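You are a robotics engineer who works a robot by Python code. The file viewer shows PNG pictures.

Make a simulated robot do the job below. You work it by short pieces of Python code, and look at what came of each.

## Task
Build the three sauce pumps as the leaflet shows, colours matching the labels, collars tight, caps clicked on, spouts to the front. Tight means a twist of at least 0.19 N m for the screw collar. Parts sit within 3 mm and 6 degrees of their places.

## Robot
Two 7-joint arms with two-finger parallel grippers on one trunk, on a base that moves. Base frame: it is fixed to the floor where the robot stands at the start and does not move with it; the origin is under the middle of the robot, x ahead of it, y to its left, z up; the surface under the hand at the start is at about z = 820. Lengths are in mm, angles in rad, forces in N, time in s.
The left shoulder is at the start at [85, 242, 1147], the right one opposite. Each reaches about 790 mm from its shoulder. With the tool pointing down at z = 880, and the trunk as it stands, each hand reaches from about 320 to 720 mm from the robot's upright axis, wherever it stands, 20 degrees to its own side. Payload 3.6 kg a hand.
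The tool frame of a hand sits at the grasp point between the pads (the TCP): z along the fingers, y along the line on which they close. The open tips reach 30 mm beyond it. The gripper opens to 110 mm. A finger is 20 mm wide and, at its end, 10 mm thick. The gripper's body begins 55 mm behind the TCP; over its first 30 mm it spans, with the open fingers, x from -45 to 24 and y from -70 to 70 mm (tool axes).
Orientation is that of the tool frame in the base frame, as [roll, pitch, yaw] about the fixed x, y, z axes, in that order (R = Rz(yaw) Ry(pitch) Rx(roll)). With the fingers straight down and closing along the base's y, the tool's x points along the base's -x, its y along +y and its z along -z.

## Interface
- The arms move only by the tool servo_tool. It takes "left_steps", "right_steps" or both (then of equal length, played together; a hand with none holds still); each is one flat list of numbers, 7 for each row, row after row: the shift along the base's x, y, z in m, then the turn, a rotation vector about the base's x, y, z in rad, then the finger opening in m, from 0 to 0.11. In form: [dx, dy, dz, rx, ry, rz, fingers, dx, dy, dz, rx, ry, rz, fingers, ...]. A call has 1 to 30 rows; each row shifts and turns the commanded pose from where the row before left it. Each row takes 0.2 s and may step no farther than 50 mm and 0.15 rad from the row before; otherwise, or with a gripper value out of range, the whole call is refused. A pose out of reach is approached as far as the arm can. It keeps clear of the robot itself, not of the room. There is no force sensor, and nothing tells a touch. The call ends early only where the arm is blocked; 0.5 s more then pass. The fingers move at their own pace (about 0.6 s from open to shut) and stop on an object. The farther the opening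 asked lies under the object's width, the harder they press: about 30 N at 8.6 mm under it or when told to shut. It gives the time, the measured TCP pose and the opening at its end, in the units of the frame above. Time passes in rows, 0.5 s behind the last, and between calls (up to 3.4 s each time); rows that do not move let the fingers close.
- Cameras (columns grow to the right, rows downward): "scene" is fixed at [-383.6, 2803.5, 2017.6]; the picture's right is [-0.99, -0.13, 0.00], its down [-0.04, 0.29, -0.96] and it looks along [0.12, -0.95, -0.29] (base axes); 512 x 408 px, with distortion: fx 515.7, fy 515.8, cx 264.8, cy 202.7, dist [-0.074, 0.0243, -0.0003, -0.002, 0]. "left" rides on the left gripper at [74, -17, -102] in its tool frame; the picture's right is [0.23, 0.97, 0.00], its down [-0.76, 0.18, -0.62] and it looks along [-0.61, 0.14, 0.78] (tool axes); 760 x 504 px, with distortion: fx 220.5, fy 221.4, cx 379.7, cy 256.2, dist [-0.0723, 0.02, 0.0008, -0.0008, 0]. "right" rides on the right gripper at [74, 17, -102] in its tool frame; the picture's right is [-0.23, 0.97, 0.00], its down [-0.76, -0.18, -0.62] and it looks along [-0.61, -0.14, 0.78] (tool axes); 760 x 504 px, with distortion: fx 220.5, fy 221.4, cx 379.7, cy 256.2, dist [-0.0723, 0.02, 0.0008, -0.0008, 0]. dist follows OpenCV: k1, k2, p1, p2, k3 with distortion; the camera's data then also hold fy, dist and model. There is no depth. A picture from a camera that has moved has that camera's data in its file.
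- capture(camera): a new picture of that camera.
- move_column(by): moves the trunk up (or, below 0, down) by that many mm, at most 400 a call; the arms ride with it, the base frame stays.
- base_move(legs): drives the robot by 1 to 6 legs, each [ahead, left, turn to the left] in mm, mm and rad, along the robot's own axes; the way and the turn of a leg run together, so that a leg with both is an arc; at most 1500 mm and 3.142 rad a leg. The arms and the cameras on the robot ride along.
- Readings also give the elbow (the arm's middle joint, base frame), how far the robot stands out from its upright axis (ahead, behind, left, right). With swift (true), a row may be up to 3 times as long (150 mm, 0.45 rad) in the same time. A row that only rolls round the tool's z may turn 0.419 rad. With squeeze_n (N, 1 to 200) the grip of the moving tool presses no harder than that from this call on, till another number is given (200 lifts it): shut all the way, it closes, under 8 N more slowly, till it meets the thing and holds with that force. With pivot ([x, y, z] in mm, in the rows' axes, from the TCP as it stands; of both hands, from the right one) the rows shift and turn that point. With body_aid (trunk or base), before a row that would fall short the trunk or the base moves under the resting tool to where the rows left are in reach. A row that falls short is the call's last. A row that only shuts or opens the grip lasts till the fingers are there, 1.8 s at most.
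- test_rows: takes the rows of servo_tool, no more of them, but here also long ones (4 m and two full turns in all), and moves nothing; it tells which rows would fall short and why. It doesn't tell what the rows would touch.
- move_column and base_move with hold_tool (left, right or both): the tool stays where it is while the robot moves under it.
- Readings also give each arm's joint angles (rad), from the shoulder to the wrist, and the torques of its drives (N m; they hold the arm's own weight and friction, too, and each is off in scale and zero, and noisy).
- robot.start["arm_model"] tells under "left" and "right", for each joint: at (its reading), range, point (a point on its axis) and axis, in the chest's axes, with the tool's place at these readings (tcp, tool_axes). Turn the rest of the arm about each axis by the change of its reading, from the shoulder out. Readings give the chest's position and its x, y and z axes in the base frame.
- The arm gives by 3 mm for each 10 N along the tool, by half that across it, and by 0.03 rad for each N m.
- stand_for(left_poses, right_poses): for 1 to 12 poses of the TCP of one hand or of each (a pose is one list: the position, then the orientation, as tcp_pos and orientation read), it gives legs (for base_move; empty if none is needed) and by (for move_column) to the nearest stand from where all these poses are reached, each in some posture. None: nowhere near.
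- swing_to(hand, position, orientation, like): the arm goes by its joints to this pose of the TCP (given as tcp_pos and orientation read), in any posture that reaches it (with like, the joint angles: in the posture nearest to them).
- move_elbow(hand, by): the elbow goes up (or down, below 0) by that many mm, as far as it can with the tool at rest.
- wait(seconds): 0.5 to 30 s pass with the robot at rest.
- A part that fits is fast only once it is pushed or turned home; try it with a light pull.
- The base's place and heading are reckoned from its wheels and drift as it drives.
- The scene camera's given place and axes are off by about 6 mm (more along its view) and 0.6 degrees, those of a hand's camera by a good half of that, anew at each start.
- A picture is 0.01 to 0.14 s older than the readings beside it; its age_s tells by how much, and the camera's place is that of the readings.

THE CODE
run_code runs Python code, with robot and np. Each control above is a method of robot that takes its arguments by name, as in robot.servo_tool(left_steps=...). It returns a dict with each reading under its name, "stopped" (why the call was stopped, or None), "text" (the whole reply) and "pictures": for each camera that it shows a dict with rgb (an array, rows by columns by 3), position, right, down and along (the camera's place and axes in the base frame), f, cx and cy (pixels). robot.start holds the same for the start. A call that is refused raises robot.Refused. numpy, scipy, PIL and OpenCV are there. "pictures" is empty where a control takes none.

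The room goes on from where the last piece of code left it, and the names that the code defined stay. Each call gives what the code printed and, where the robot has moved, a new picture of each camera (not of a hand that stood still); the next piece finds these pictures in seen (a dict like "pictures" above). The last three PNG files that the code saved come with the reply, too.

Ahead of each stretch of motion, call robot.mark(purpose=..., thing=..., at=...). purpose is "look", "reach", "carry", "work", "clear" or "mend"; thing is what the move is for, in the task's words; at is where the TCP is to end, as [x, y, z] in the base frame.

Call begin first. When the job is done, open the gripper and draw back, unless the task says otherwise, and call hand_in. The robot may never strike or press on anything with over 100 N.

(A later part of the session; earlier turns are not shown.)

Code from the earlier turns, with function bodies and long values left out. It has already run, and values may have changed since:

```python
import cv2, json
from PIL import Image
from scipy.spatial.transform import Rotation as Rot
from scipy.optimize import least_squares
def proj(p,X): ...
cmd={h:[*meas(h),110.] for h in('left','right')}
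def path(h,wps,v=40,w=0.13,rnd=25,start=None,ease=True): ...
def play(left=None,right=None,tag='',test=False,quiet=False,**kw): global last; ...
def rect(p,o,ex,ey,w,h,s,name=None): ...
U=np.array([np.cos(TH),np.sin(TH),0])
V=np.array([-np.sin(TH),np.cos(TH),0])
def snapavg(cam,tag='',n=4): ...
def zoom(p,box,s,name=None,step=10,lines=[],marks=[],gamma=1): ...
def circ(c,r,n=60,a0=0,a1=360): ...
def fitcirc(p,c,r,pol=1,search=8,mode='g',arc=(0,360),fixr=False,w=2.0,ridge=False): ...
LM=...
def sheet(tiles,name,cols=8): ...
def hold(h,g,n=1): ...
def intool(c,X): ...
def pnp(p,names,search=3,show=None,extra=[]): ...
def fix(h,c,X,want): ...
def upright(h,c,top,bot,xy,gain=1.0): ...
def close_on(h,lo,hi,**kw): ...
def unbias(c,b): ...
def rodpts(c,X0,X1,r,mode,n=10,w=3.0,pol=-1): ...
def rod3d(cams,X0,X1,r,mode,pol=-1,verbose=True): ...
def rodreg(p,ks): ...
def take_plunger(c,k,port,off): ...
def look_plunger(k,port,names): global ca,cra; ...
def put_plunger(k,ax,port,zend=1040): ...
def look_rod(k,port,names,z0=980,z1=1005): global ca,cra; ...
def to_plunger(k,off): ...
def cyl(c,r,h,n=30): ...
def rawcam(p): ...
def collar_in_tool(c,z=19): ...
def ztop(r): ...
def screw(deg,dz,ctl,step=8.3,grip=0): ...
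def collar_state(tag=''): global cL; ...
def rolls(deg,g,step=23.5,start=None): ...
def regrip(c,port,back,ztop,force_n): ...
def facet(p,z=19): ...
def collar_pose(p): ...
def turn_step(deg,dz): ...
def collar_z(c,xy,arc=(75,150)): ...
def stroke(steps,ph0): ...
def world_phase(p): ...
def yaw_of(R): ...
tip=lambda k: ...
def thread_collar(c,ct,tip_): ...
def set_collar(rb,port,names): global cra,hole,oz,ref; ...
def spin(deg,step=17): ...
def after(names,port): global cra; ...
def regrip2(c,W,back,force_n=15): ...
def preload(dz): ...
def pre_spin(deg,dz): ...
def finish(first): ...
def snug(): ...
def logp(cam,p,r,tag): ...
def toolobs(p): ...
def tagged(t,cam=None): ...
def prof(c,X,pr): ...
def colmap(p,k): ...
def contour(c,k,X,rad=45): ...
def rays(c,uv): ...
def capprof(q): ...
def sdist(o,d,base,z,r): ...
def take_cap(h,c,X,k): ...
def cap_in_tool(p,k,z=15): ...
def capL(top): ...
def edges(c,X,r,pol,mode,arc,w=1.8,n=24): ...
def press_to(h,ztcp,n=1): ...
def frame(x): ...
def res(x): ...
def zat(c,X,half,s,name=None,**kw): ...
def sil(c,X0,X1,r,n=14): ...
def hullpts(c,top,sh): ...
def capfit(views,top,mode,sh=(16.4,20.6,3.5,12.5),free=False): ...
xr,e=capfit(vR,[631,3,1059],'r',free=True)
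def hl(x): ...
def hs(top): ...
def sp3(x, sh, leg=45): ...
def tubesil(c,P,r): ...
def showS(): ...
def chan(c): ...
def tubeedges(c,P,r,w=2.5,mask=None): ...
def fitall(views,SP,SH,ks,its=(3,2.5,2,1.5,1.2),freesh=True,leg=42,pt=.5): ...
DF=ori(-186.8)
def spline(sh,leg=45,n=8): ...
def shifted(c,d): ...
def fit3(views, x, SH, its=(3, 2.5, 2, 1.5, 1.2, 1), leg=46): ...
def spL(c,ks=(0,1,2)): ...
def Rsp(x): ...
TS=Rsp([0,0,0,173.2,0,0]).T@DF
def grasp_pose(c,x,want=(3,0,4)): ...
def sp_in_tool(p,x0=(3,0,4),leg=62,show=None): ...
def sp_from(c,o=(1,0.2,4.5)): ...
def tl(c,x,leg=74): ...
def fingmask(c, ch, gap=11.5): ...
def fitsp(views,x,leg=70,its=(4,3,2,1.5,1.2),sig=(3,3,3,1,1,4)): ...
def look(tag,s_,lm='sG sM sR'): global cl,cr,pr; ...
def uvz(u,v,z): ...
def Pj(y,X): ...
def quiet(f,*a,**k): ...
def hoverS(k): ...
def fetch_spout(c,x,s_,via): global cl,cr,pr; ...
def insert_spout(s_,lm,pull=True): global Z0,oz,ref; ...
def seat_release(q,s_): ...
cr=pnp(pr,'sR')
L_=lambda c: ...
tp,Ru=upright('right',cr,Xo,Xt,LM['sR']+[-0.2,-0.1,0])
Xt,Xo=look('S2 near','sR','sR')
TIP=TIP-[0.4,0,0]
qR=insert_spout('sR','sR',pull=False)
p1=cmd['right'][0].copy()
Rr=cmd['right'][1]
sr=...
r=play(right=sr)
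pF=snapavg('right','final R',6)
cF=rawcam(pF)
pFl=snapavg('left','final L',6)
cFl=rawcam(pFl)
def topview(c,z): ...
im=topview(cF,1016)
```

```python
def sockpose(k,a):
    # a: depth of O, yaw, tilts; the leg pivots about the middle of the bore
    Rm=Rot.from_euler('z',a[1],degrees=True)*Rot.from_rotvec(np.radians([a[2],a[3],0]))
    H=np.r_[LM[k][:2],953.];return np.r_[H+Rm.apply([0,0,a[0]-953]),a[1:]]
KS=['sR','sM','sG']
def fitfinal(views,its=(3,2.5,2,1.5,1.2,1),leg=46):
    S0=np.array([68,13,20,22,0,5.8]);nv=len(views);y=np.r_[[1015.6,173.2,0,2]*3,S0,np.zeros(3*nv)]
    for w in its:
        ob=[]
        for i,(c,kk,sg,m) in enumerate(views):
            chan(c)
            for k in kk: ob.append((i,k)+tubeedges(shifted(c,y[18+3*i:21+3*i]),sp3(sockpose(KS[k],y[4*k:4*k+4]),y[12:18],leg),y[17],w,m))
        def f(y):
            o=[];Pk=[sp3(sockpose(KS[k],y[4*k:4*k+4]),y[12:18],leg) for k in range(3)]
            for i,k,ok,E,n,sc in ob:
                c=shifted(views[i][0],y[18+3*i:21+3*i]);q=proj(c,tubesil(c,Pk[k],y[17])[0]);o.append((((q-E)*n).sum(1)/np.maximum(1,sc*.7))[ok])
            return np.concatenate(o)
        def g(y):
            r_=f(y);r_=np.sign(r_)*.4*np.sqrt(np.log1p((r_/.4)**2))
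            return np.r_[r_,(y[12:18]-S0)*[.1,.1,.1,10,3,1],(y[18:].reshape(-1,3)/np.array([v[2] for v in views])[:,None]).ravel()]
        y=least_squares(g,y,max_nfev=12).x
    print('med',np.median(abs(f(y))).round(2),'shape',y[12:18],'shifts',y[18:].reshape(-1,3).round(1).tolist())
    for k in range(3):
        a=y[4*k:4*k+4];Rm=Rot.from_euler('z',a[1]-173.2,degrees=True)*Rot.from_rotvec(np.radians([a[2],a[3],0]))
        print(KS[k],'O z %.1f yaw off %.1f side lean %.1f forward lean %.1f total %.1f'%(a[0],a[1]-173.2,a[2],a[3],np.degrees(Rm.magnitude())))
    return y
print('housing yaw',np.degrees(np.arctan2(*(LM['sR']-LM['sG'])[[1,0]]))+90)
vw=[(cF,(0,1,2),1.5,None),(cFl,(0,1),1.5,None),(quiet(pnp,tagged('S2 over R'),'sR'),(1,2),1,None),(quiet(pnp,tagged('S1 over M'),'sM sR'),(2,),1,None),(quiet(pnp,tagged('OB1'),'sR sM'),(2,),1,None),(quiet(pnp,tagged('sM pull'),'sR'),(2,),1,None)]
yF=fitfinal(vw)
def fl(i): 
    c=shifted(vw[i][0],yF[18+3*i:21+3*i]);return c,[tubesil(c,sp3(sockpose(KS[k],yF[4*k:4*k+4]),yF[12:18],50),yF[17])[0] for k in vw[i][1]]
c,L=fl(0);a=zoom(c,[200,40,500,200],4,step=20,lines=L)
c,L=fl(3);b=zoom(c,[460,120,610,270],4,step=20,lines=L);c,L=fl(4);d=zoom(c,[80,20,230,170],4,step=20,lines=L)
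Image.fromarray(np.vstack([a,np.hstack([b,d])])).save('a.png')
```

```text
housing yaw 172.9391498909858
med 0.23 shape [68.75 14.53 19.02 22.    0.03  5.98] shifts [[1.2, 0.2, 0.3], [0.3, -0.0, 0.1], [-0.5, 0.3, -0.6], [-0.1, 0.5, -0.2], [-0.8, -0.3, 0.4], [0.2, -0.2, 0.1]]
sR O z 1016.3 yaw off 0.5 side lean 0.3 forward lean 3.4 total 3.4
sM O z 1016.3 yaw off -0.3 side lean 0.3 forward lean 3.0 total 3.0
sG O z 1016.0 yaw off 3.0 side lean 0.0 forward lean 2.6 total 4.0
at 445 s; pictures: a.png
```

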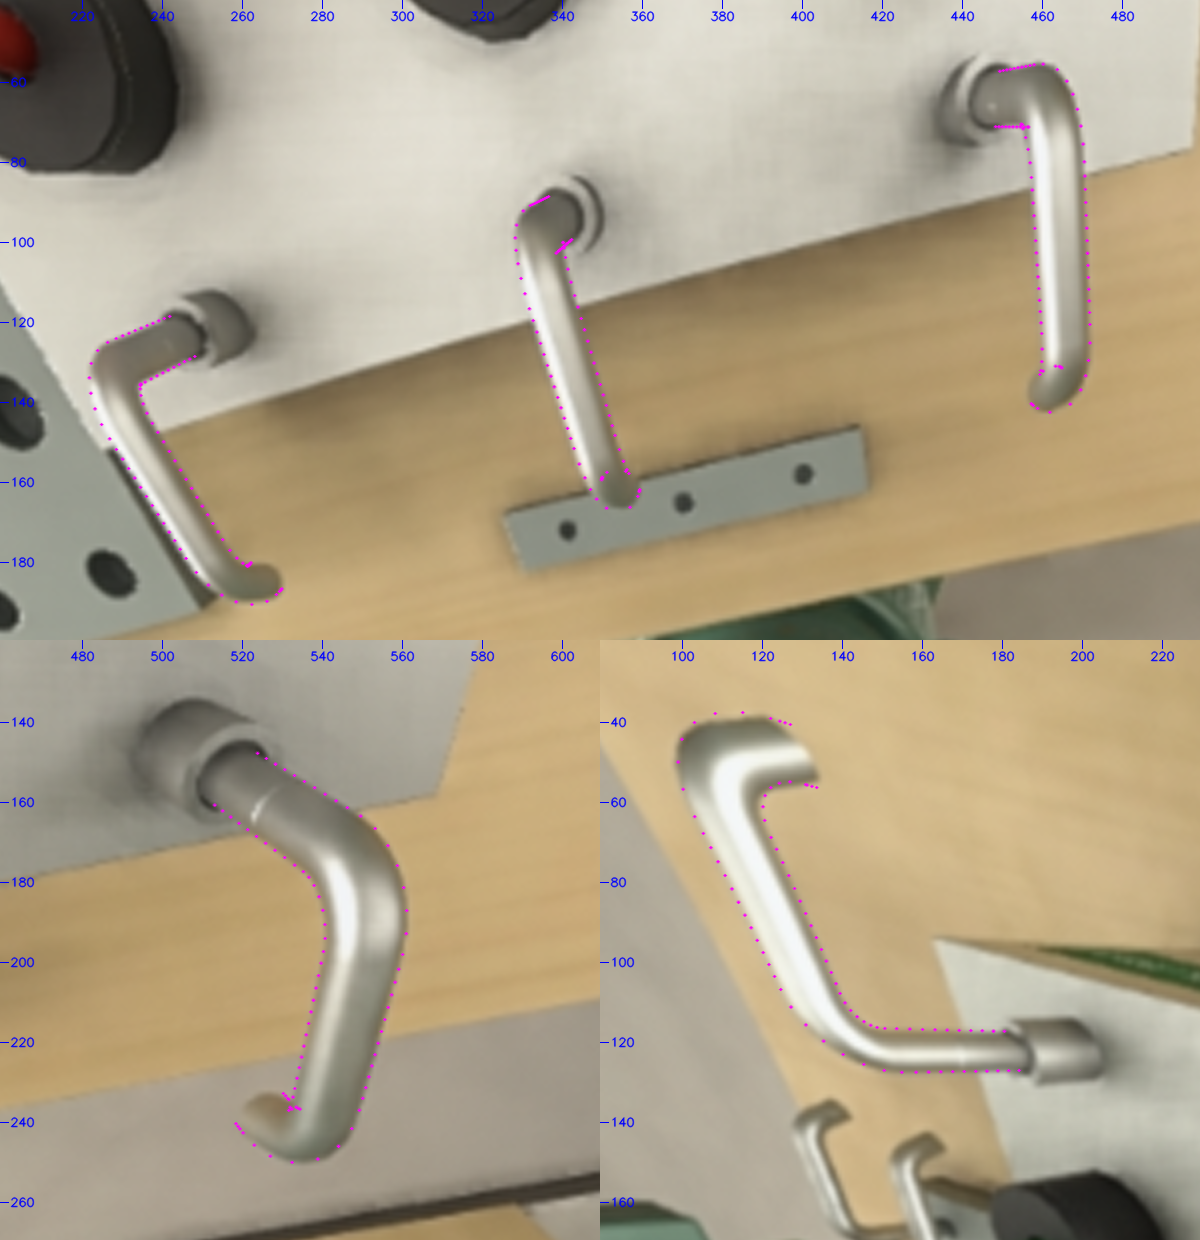

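```python
xG=sockpose('sG',yF[8:12]);print(xG)
RG=Rsp([0,0,0,172.9,0,2.0])@TS
hG=xG[:3]-RG@np.array([6,0,38.])-[4.5,-1.5,0.5]
robot.mark(purpose='mend',thing='spout',at=list(xG[:3]+[-6,0,4]))
r=play(right=path('right',[(hG+[-4,8,40],RG,34),(hG,RG,32)],v=32,rnd=20))
p=snapavg('right','above G spout');c=rawcam(p)
x=fitsp([(c,lambda q:q[1]<285)],xG,leg=46,sig=(2,2,.7,1,.5,.7));print(intool(c,x[:3]),yaw_of(c['RT']))
zoom(c,[320,150,470,300],6,'a.png',step=20,lines=tl(c,x,50)+[circ(LM['sG'],6.7,20)]);None
```

```text
[ 527.53 -236.55 1015.93  176.24    0.02    2.59]
 t=446.4 right tcp [ 517.6 -234.  1055.4] err [1.84 0.15 2.2 ] rot [-0.06 -0.17  0.05] gap 32.2 j [ 2.22  0.63 -1.75  2.08 -1.79  1.78  0.85] tq [11.68  1.49  6.97 -2.11 -0.04  0.19 -0.18]
 fitsp [ 524.47 -236.37 1019.98  178.41   -2.23   -2.14] med 0.32 [54]
[ 4.1   0.79 35.86] 172.84288002871287
at 446 s; pictures: scene, right, a.png
```

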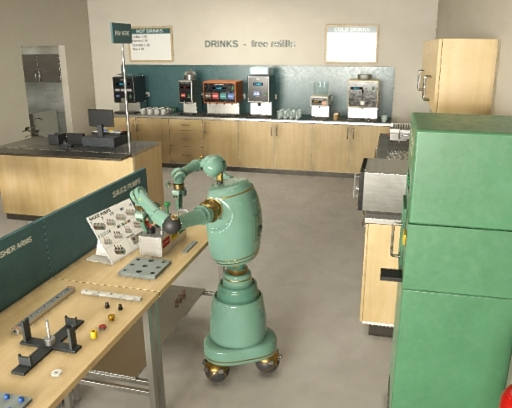

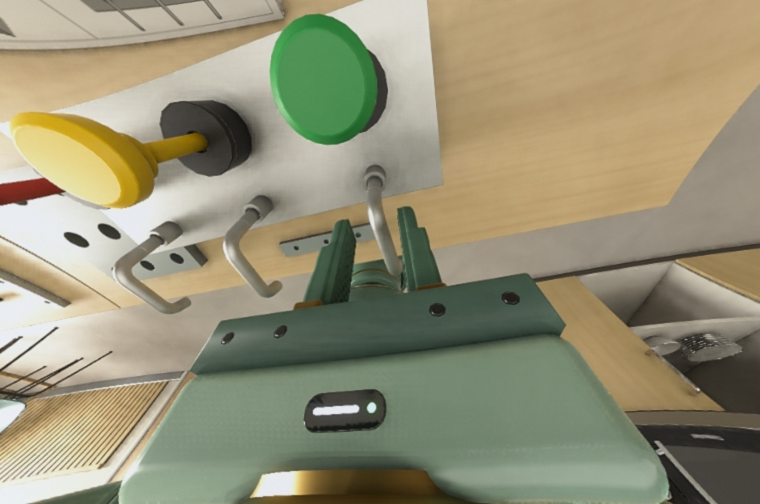

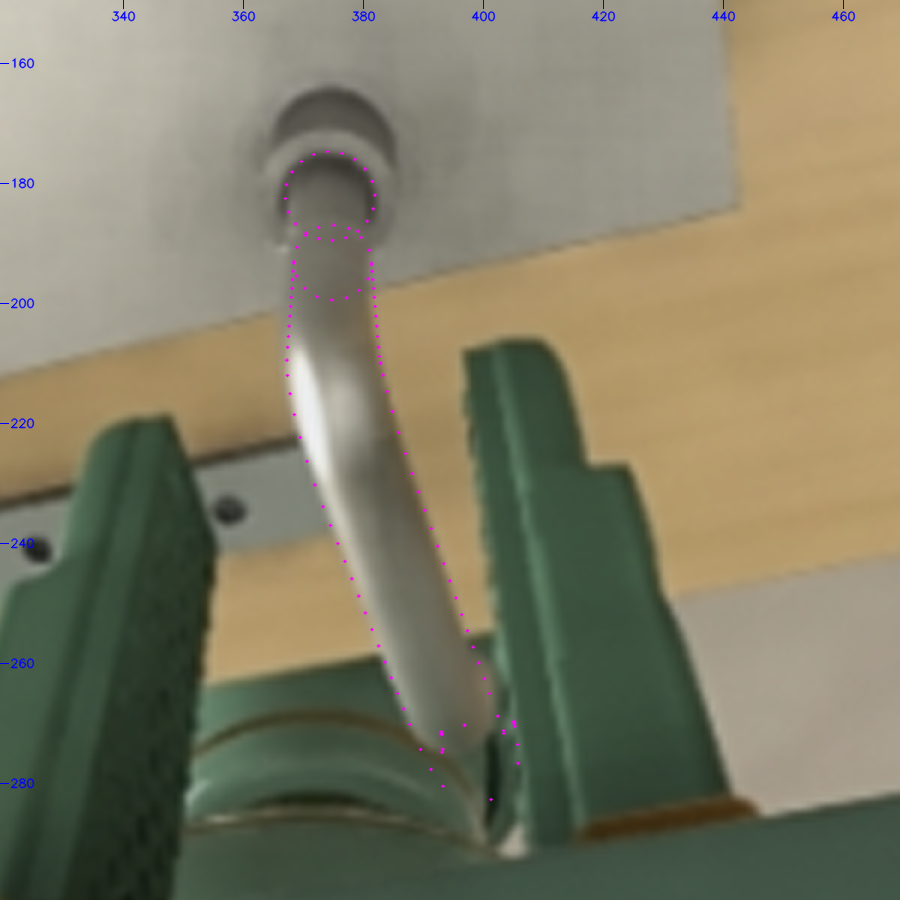

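```python
print(intool(c,xG[:3]))
tp=fix('right',c,xG[:3]+[0,0.1,0],[6,0.15,4])
play(right=path('right',[(tp,None,26)],v=13),quiet=True)
c2=rawcam(snapavg('right','at G spout'));o=intool(c2,xG[:3]);print('O in tool',o)
Xs=fitcirc(c2,LM['sG'],6.6,1,2,'g',arc=(-100,90),fixr=True);print('socket',Xs[0]-LM['sG'],Xs[2])
zoom(c2,[320,170,440,290],7,'a.png',step=20,lines=tl(c2,xG,50)+[circ(LM['sG'],6.7,20)]);None
```

```text
[ 6.99  0.59 40.03]
O in tool [5.51 0.04 3.23]
socket [0.07 0.33 0.  ] 0.38693118499243967
at 448 s; pictures: scene, right, a.png
```

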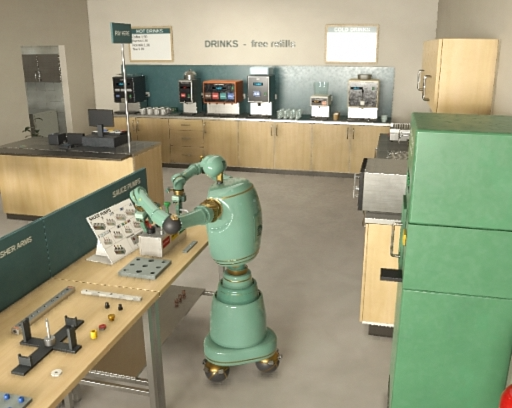

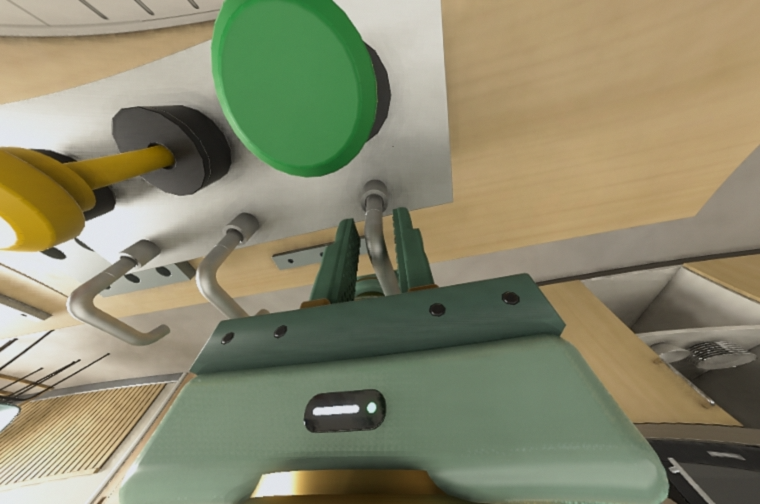

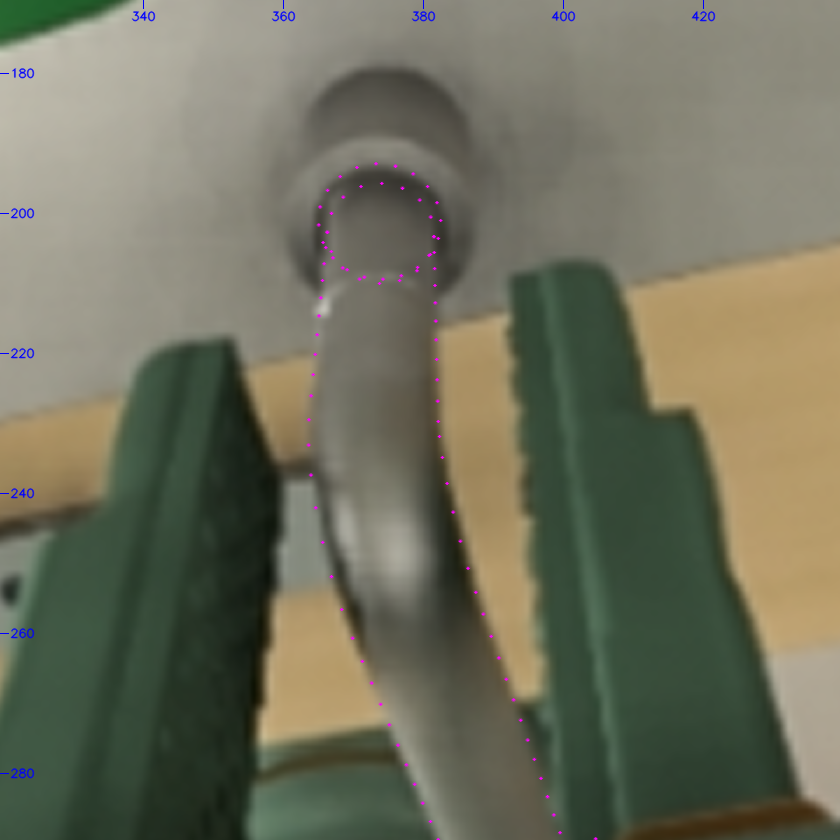

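```python
close_on('right',7,14,squeeze_n=15)
r=play(right=hold('right',26),quiet=True);print('gap',r['right_finger_gap']);assert r['right_finger_gap']>22
c3=rawcam(snapavg('right','G squared'))
x0=sockpose('sG',[1016,172.95,0,2.8])
sheet([zoom(c3,[340,190,420,295],7,step=20,lines=tl(c3,x0,50)),zoom(c2,[340,190,420,295],7,step=20,lines=tl(c2,x0,50))],'a.png',2)
```

```text
t=449.6 right tcp [ 520.6 -233.  1019. ] err [2.54 1.8  1.76] rot [ 0.19 -0.14 -0.05] gap 11.7 j [ 2.15  0.64 -1.78  2.1  -1.85  1.72  0.9 ] tq [11.63  1.06  7.24 -1.6   0.16  0.23 -0.14]
gap 25.7
at 450 s; pictures: scene, a.png
```

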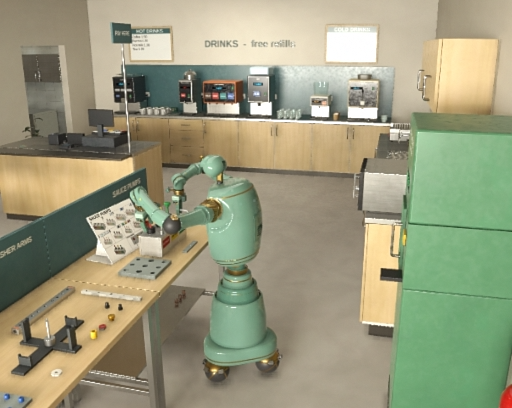

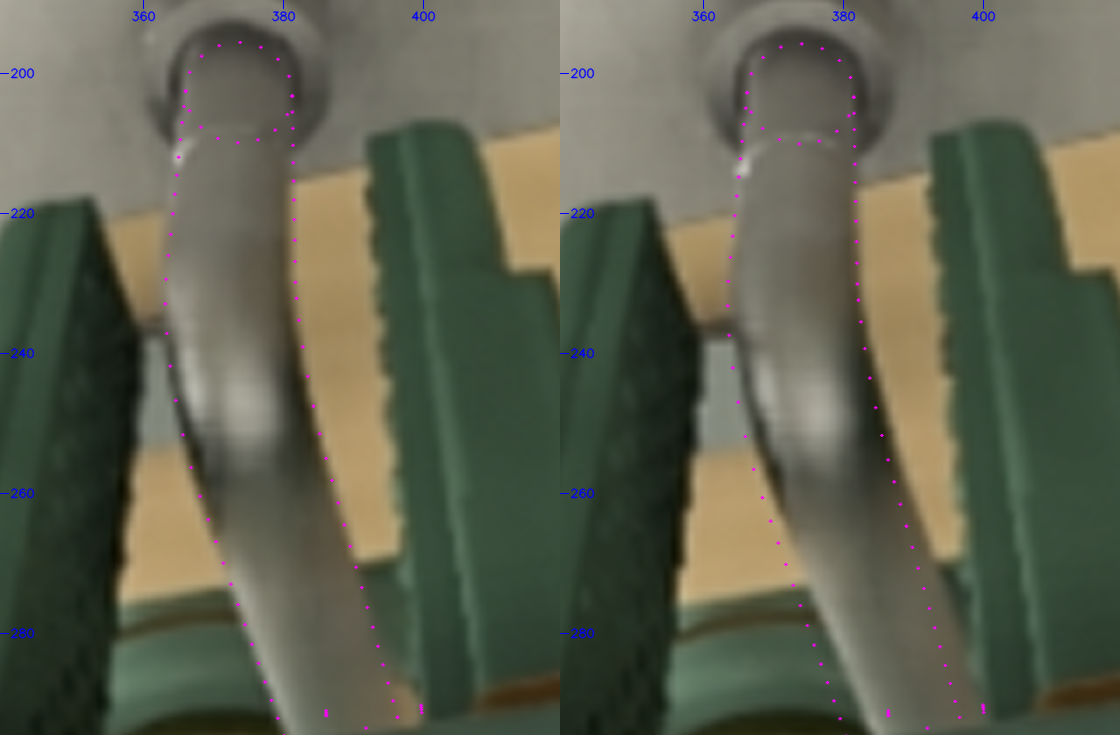

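```python
p1=cmd['right'][0].copy();Rr=cmd['right'][1]
robot.mark(purpose='clear',thing='spout',at=[450,-170,1175])
sr=path('right',[(p1+[0,0,30],Rr,32)],v=16)[:-1]+path('right',[(p1+[0,0,90],Rr,36),([450,-170,1175],DF,70)],v=36,rnd=22,start=(p1+[0,0,25],Rr,32))
r=play(right=sr);print([l for l in r['text'].split('\n') if 'reach' in l])
pF=snapavg('right','final R2',6);cF2=rawcam(pF);pFl=snapavg('left','final L2',6);cFl2=rawcam(pFl)
vw=[(cF2,(0,1,2),1.5,None),(cFl2,(0,1),1.5,None),(cF,(0,1),1.5,None),(c,(0,1),1.5,None),(c3,(2,),1,lambda q:q[1]<275)]
yF=fitfinal(vw)
for k,m in(('pR','r'),('pM','y'),('pG','gr')): print(k,capfit([cFl2,c],np.r_[LM[k][:2],1058.5],m,sh=tuple(xr[3:]))[0][:3]-np.r_[LM[k][:2],0])
im=topview(cF2,1016)
for k in('sR','sM','sG'):
    x=int((160-LM[k]@V)*3);cv2.line(im,(x,0),(x,719),(255,0,255),1)
Image.fromarray(im).save('a.png')
Image.fromarray(pFl['rgb']).save('b.png')
s0=robot.start['pictures']['scene'];s1=robot.capture(camera='scene')['pictures']['scene']
Image.fromarray(np.hstack([cv2.resize(s['rgb'][170:408,0:230],None,fx=2.7,fy=2.7,interpolation=cv2.INTER_CUBIC) for s in(s0,s1)])).save('c.png')
```

```text
t=452.4 right tcp [ 451.6 -167.1 1177.6] err [1.6 2.9 2.6] rot [ 0.21 -0.49 -0.13] gap 69.9 j [ 2.43  0.46 -1.53  1.98 -1.55  2.    0.9 ] tq [ 9.28  2.59  5.9  -4.16  0.02  0.04 -0.21]
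[]
med 0.24 shape [69.16 14.27 19.52 22.    0.06  5.95] shifts [[1.2, -0.6, -0.4], [0.4, 0.0, -0.1], [1.2, 0.9, 0.7], [0.9, 0.1, 0.2], [-0.1, -0.2, -0.1]]
sR O z 1016.6 yaw off 0.3 side lean 0.9 forward lean 3.5 total 3.6
sM O z 1016.0 yaw off -0.3 side lean 1.0 forward lean 2.8 total 3.0
sG O z 1015.3 yaw off 1.1 side lean 0.7 forward lean 5.2 total 5.3
pR [  -0.48   -0.72 1058.78]
pM [  -0.84    0.5  1058.78]
pG [  -0.1     1.26 1058.88]
at 452 s; pictures: scene, right, a.png, b.png, c.png
```

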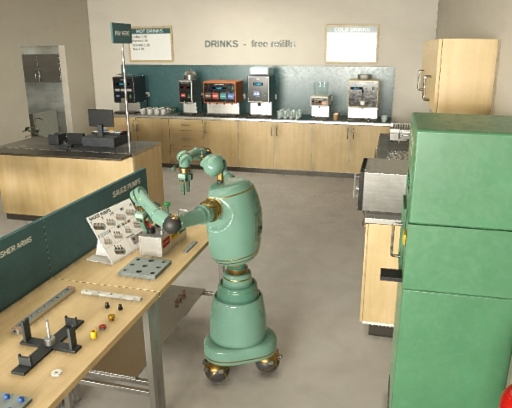

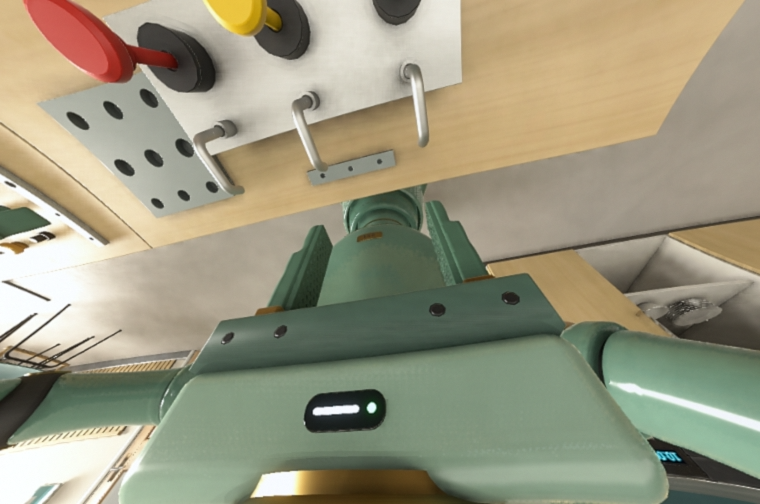

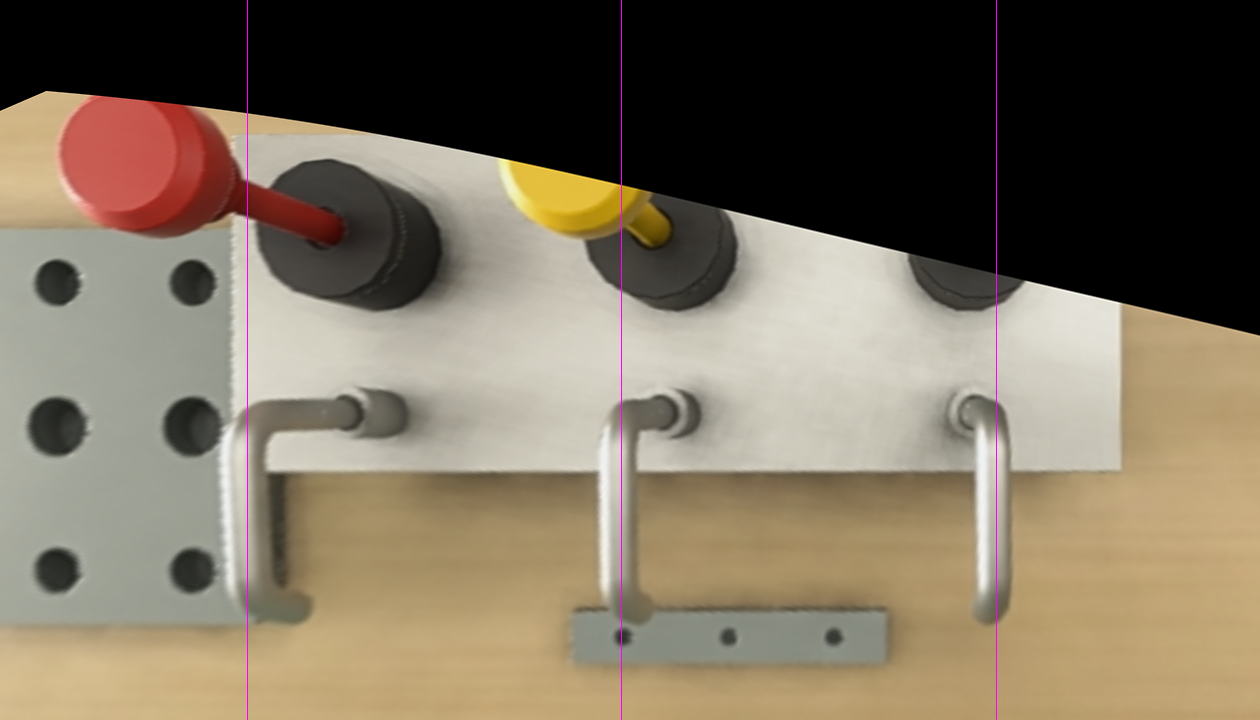

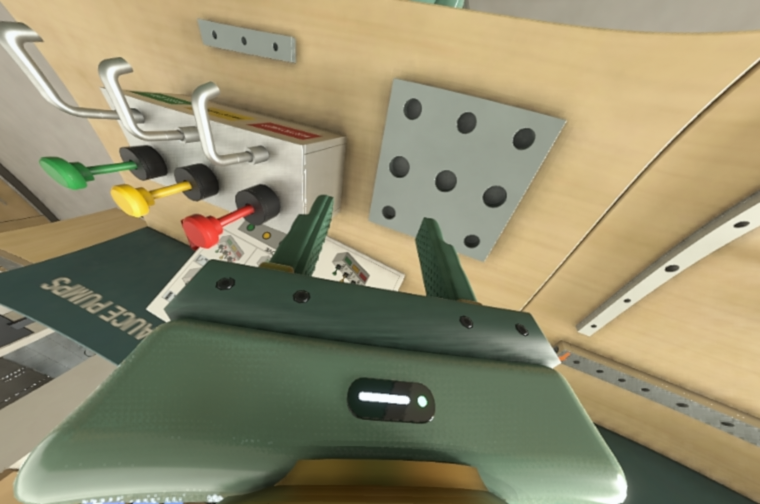

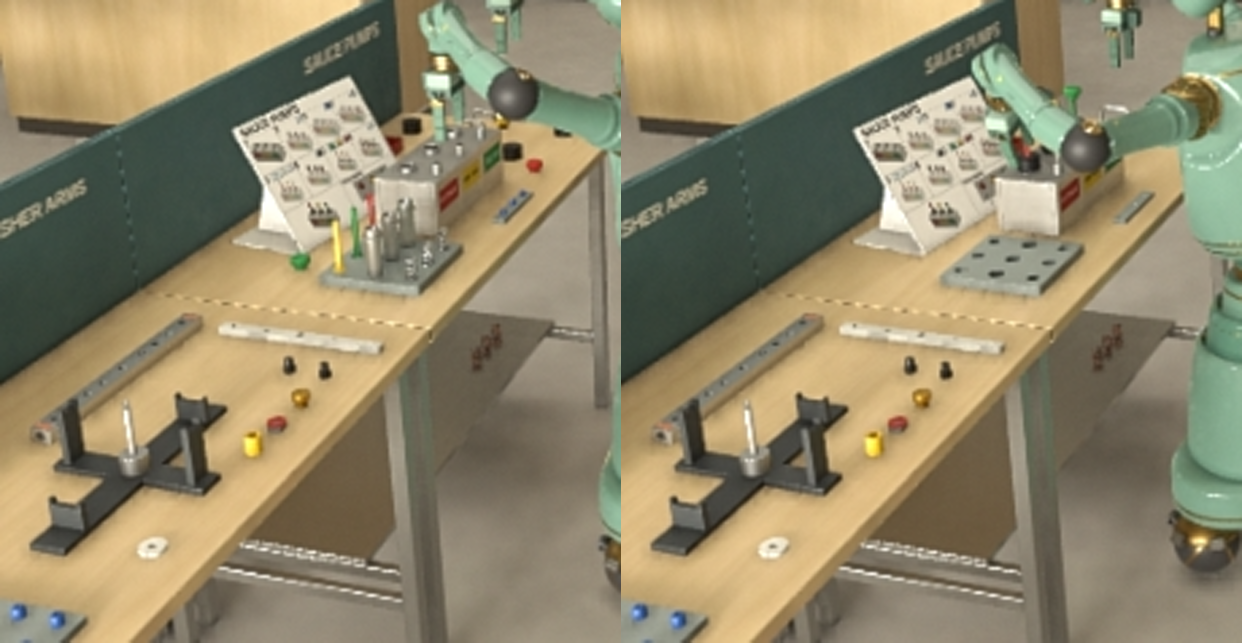

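```python
x0=sockpose('sG',[1016,173.3,0,2.8]);x5=sockpose('sG',[1015.3,174.3,0.7,5.2])
a=zoom(cFl,[0,15,150,130],4,step=20,lines=tl(cFl,x0,50));b=zoom(cFl2,[0,15,150,130],4,step=20,lines=tl(cFl2,x0,50));d=zoom(cFl2,[0,15,150,130],4,step=20,lines=tl(cFl2,x5,50))
e=zoom(cFl2,[0,15,150,130],4,step=20)
sheet([a,b,d,e],'a.png',2)
vw=[(cF2,(0,1,2),1.5,None),(cFl2,(0,1,2),1.5,lambda q:q[1]>45),(cF,(0,1),1.5,None),(c,(0,1),1.5,None)]
yF=fitfinal(vw)
```

```text
med 0.27 shape [69.24 13.96 20.12 22.    0.04  5.99] shifts [[1.1, -0.6, -0.6], [0.2, -0.0, 0.0], [1.0, 0.7, 0.8], [0.7, 0.1, 0.0]]
sR O z 1016.7 yaw off -0.0 side lean 0.6 forward lean 3.6 total 3.6
sM O z 1016.1 yaw off -0.5 side lean 0.7 forward lean 3.0 total 3.1
sG O z 1015.7 yaw off 0.4 side lean 0.6 forward lean 2.1 total 2.3
at 452 s; pictures: a.png
```

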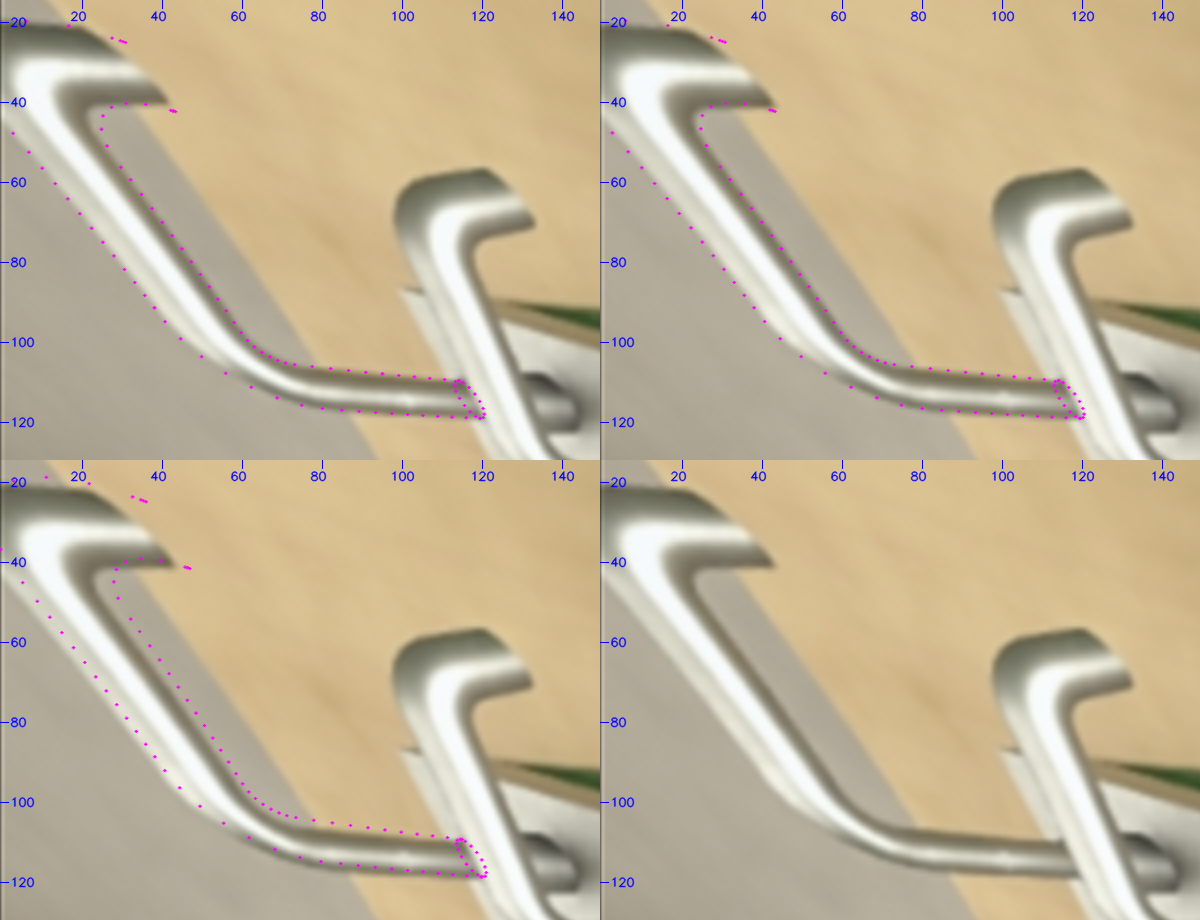

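Request:
hand_in()

```text
Handed in.
```

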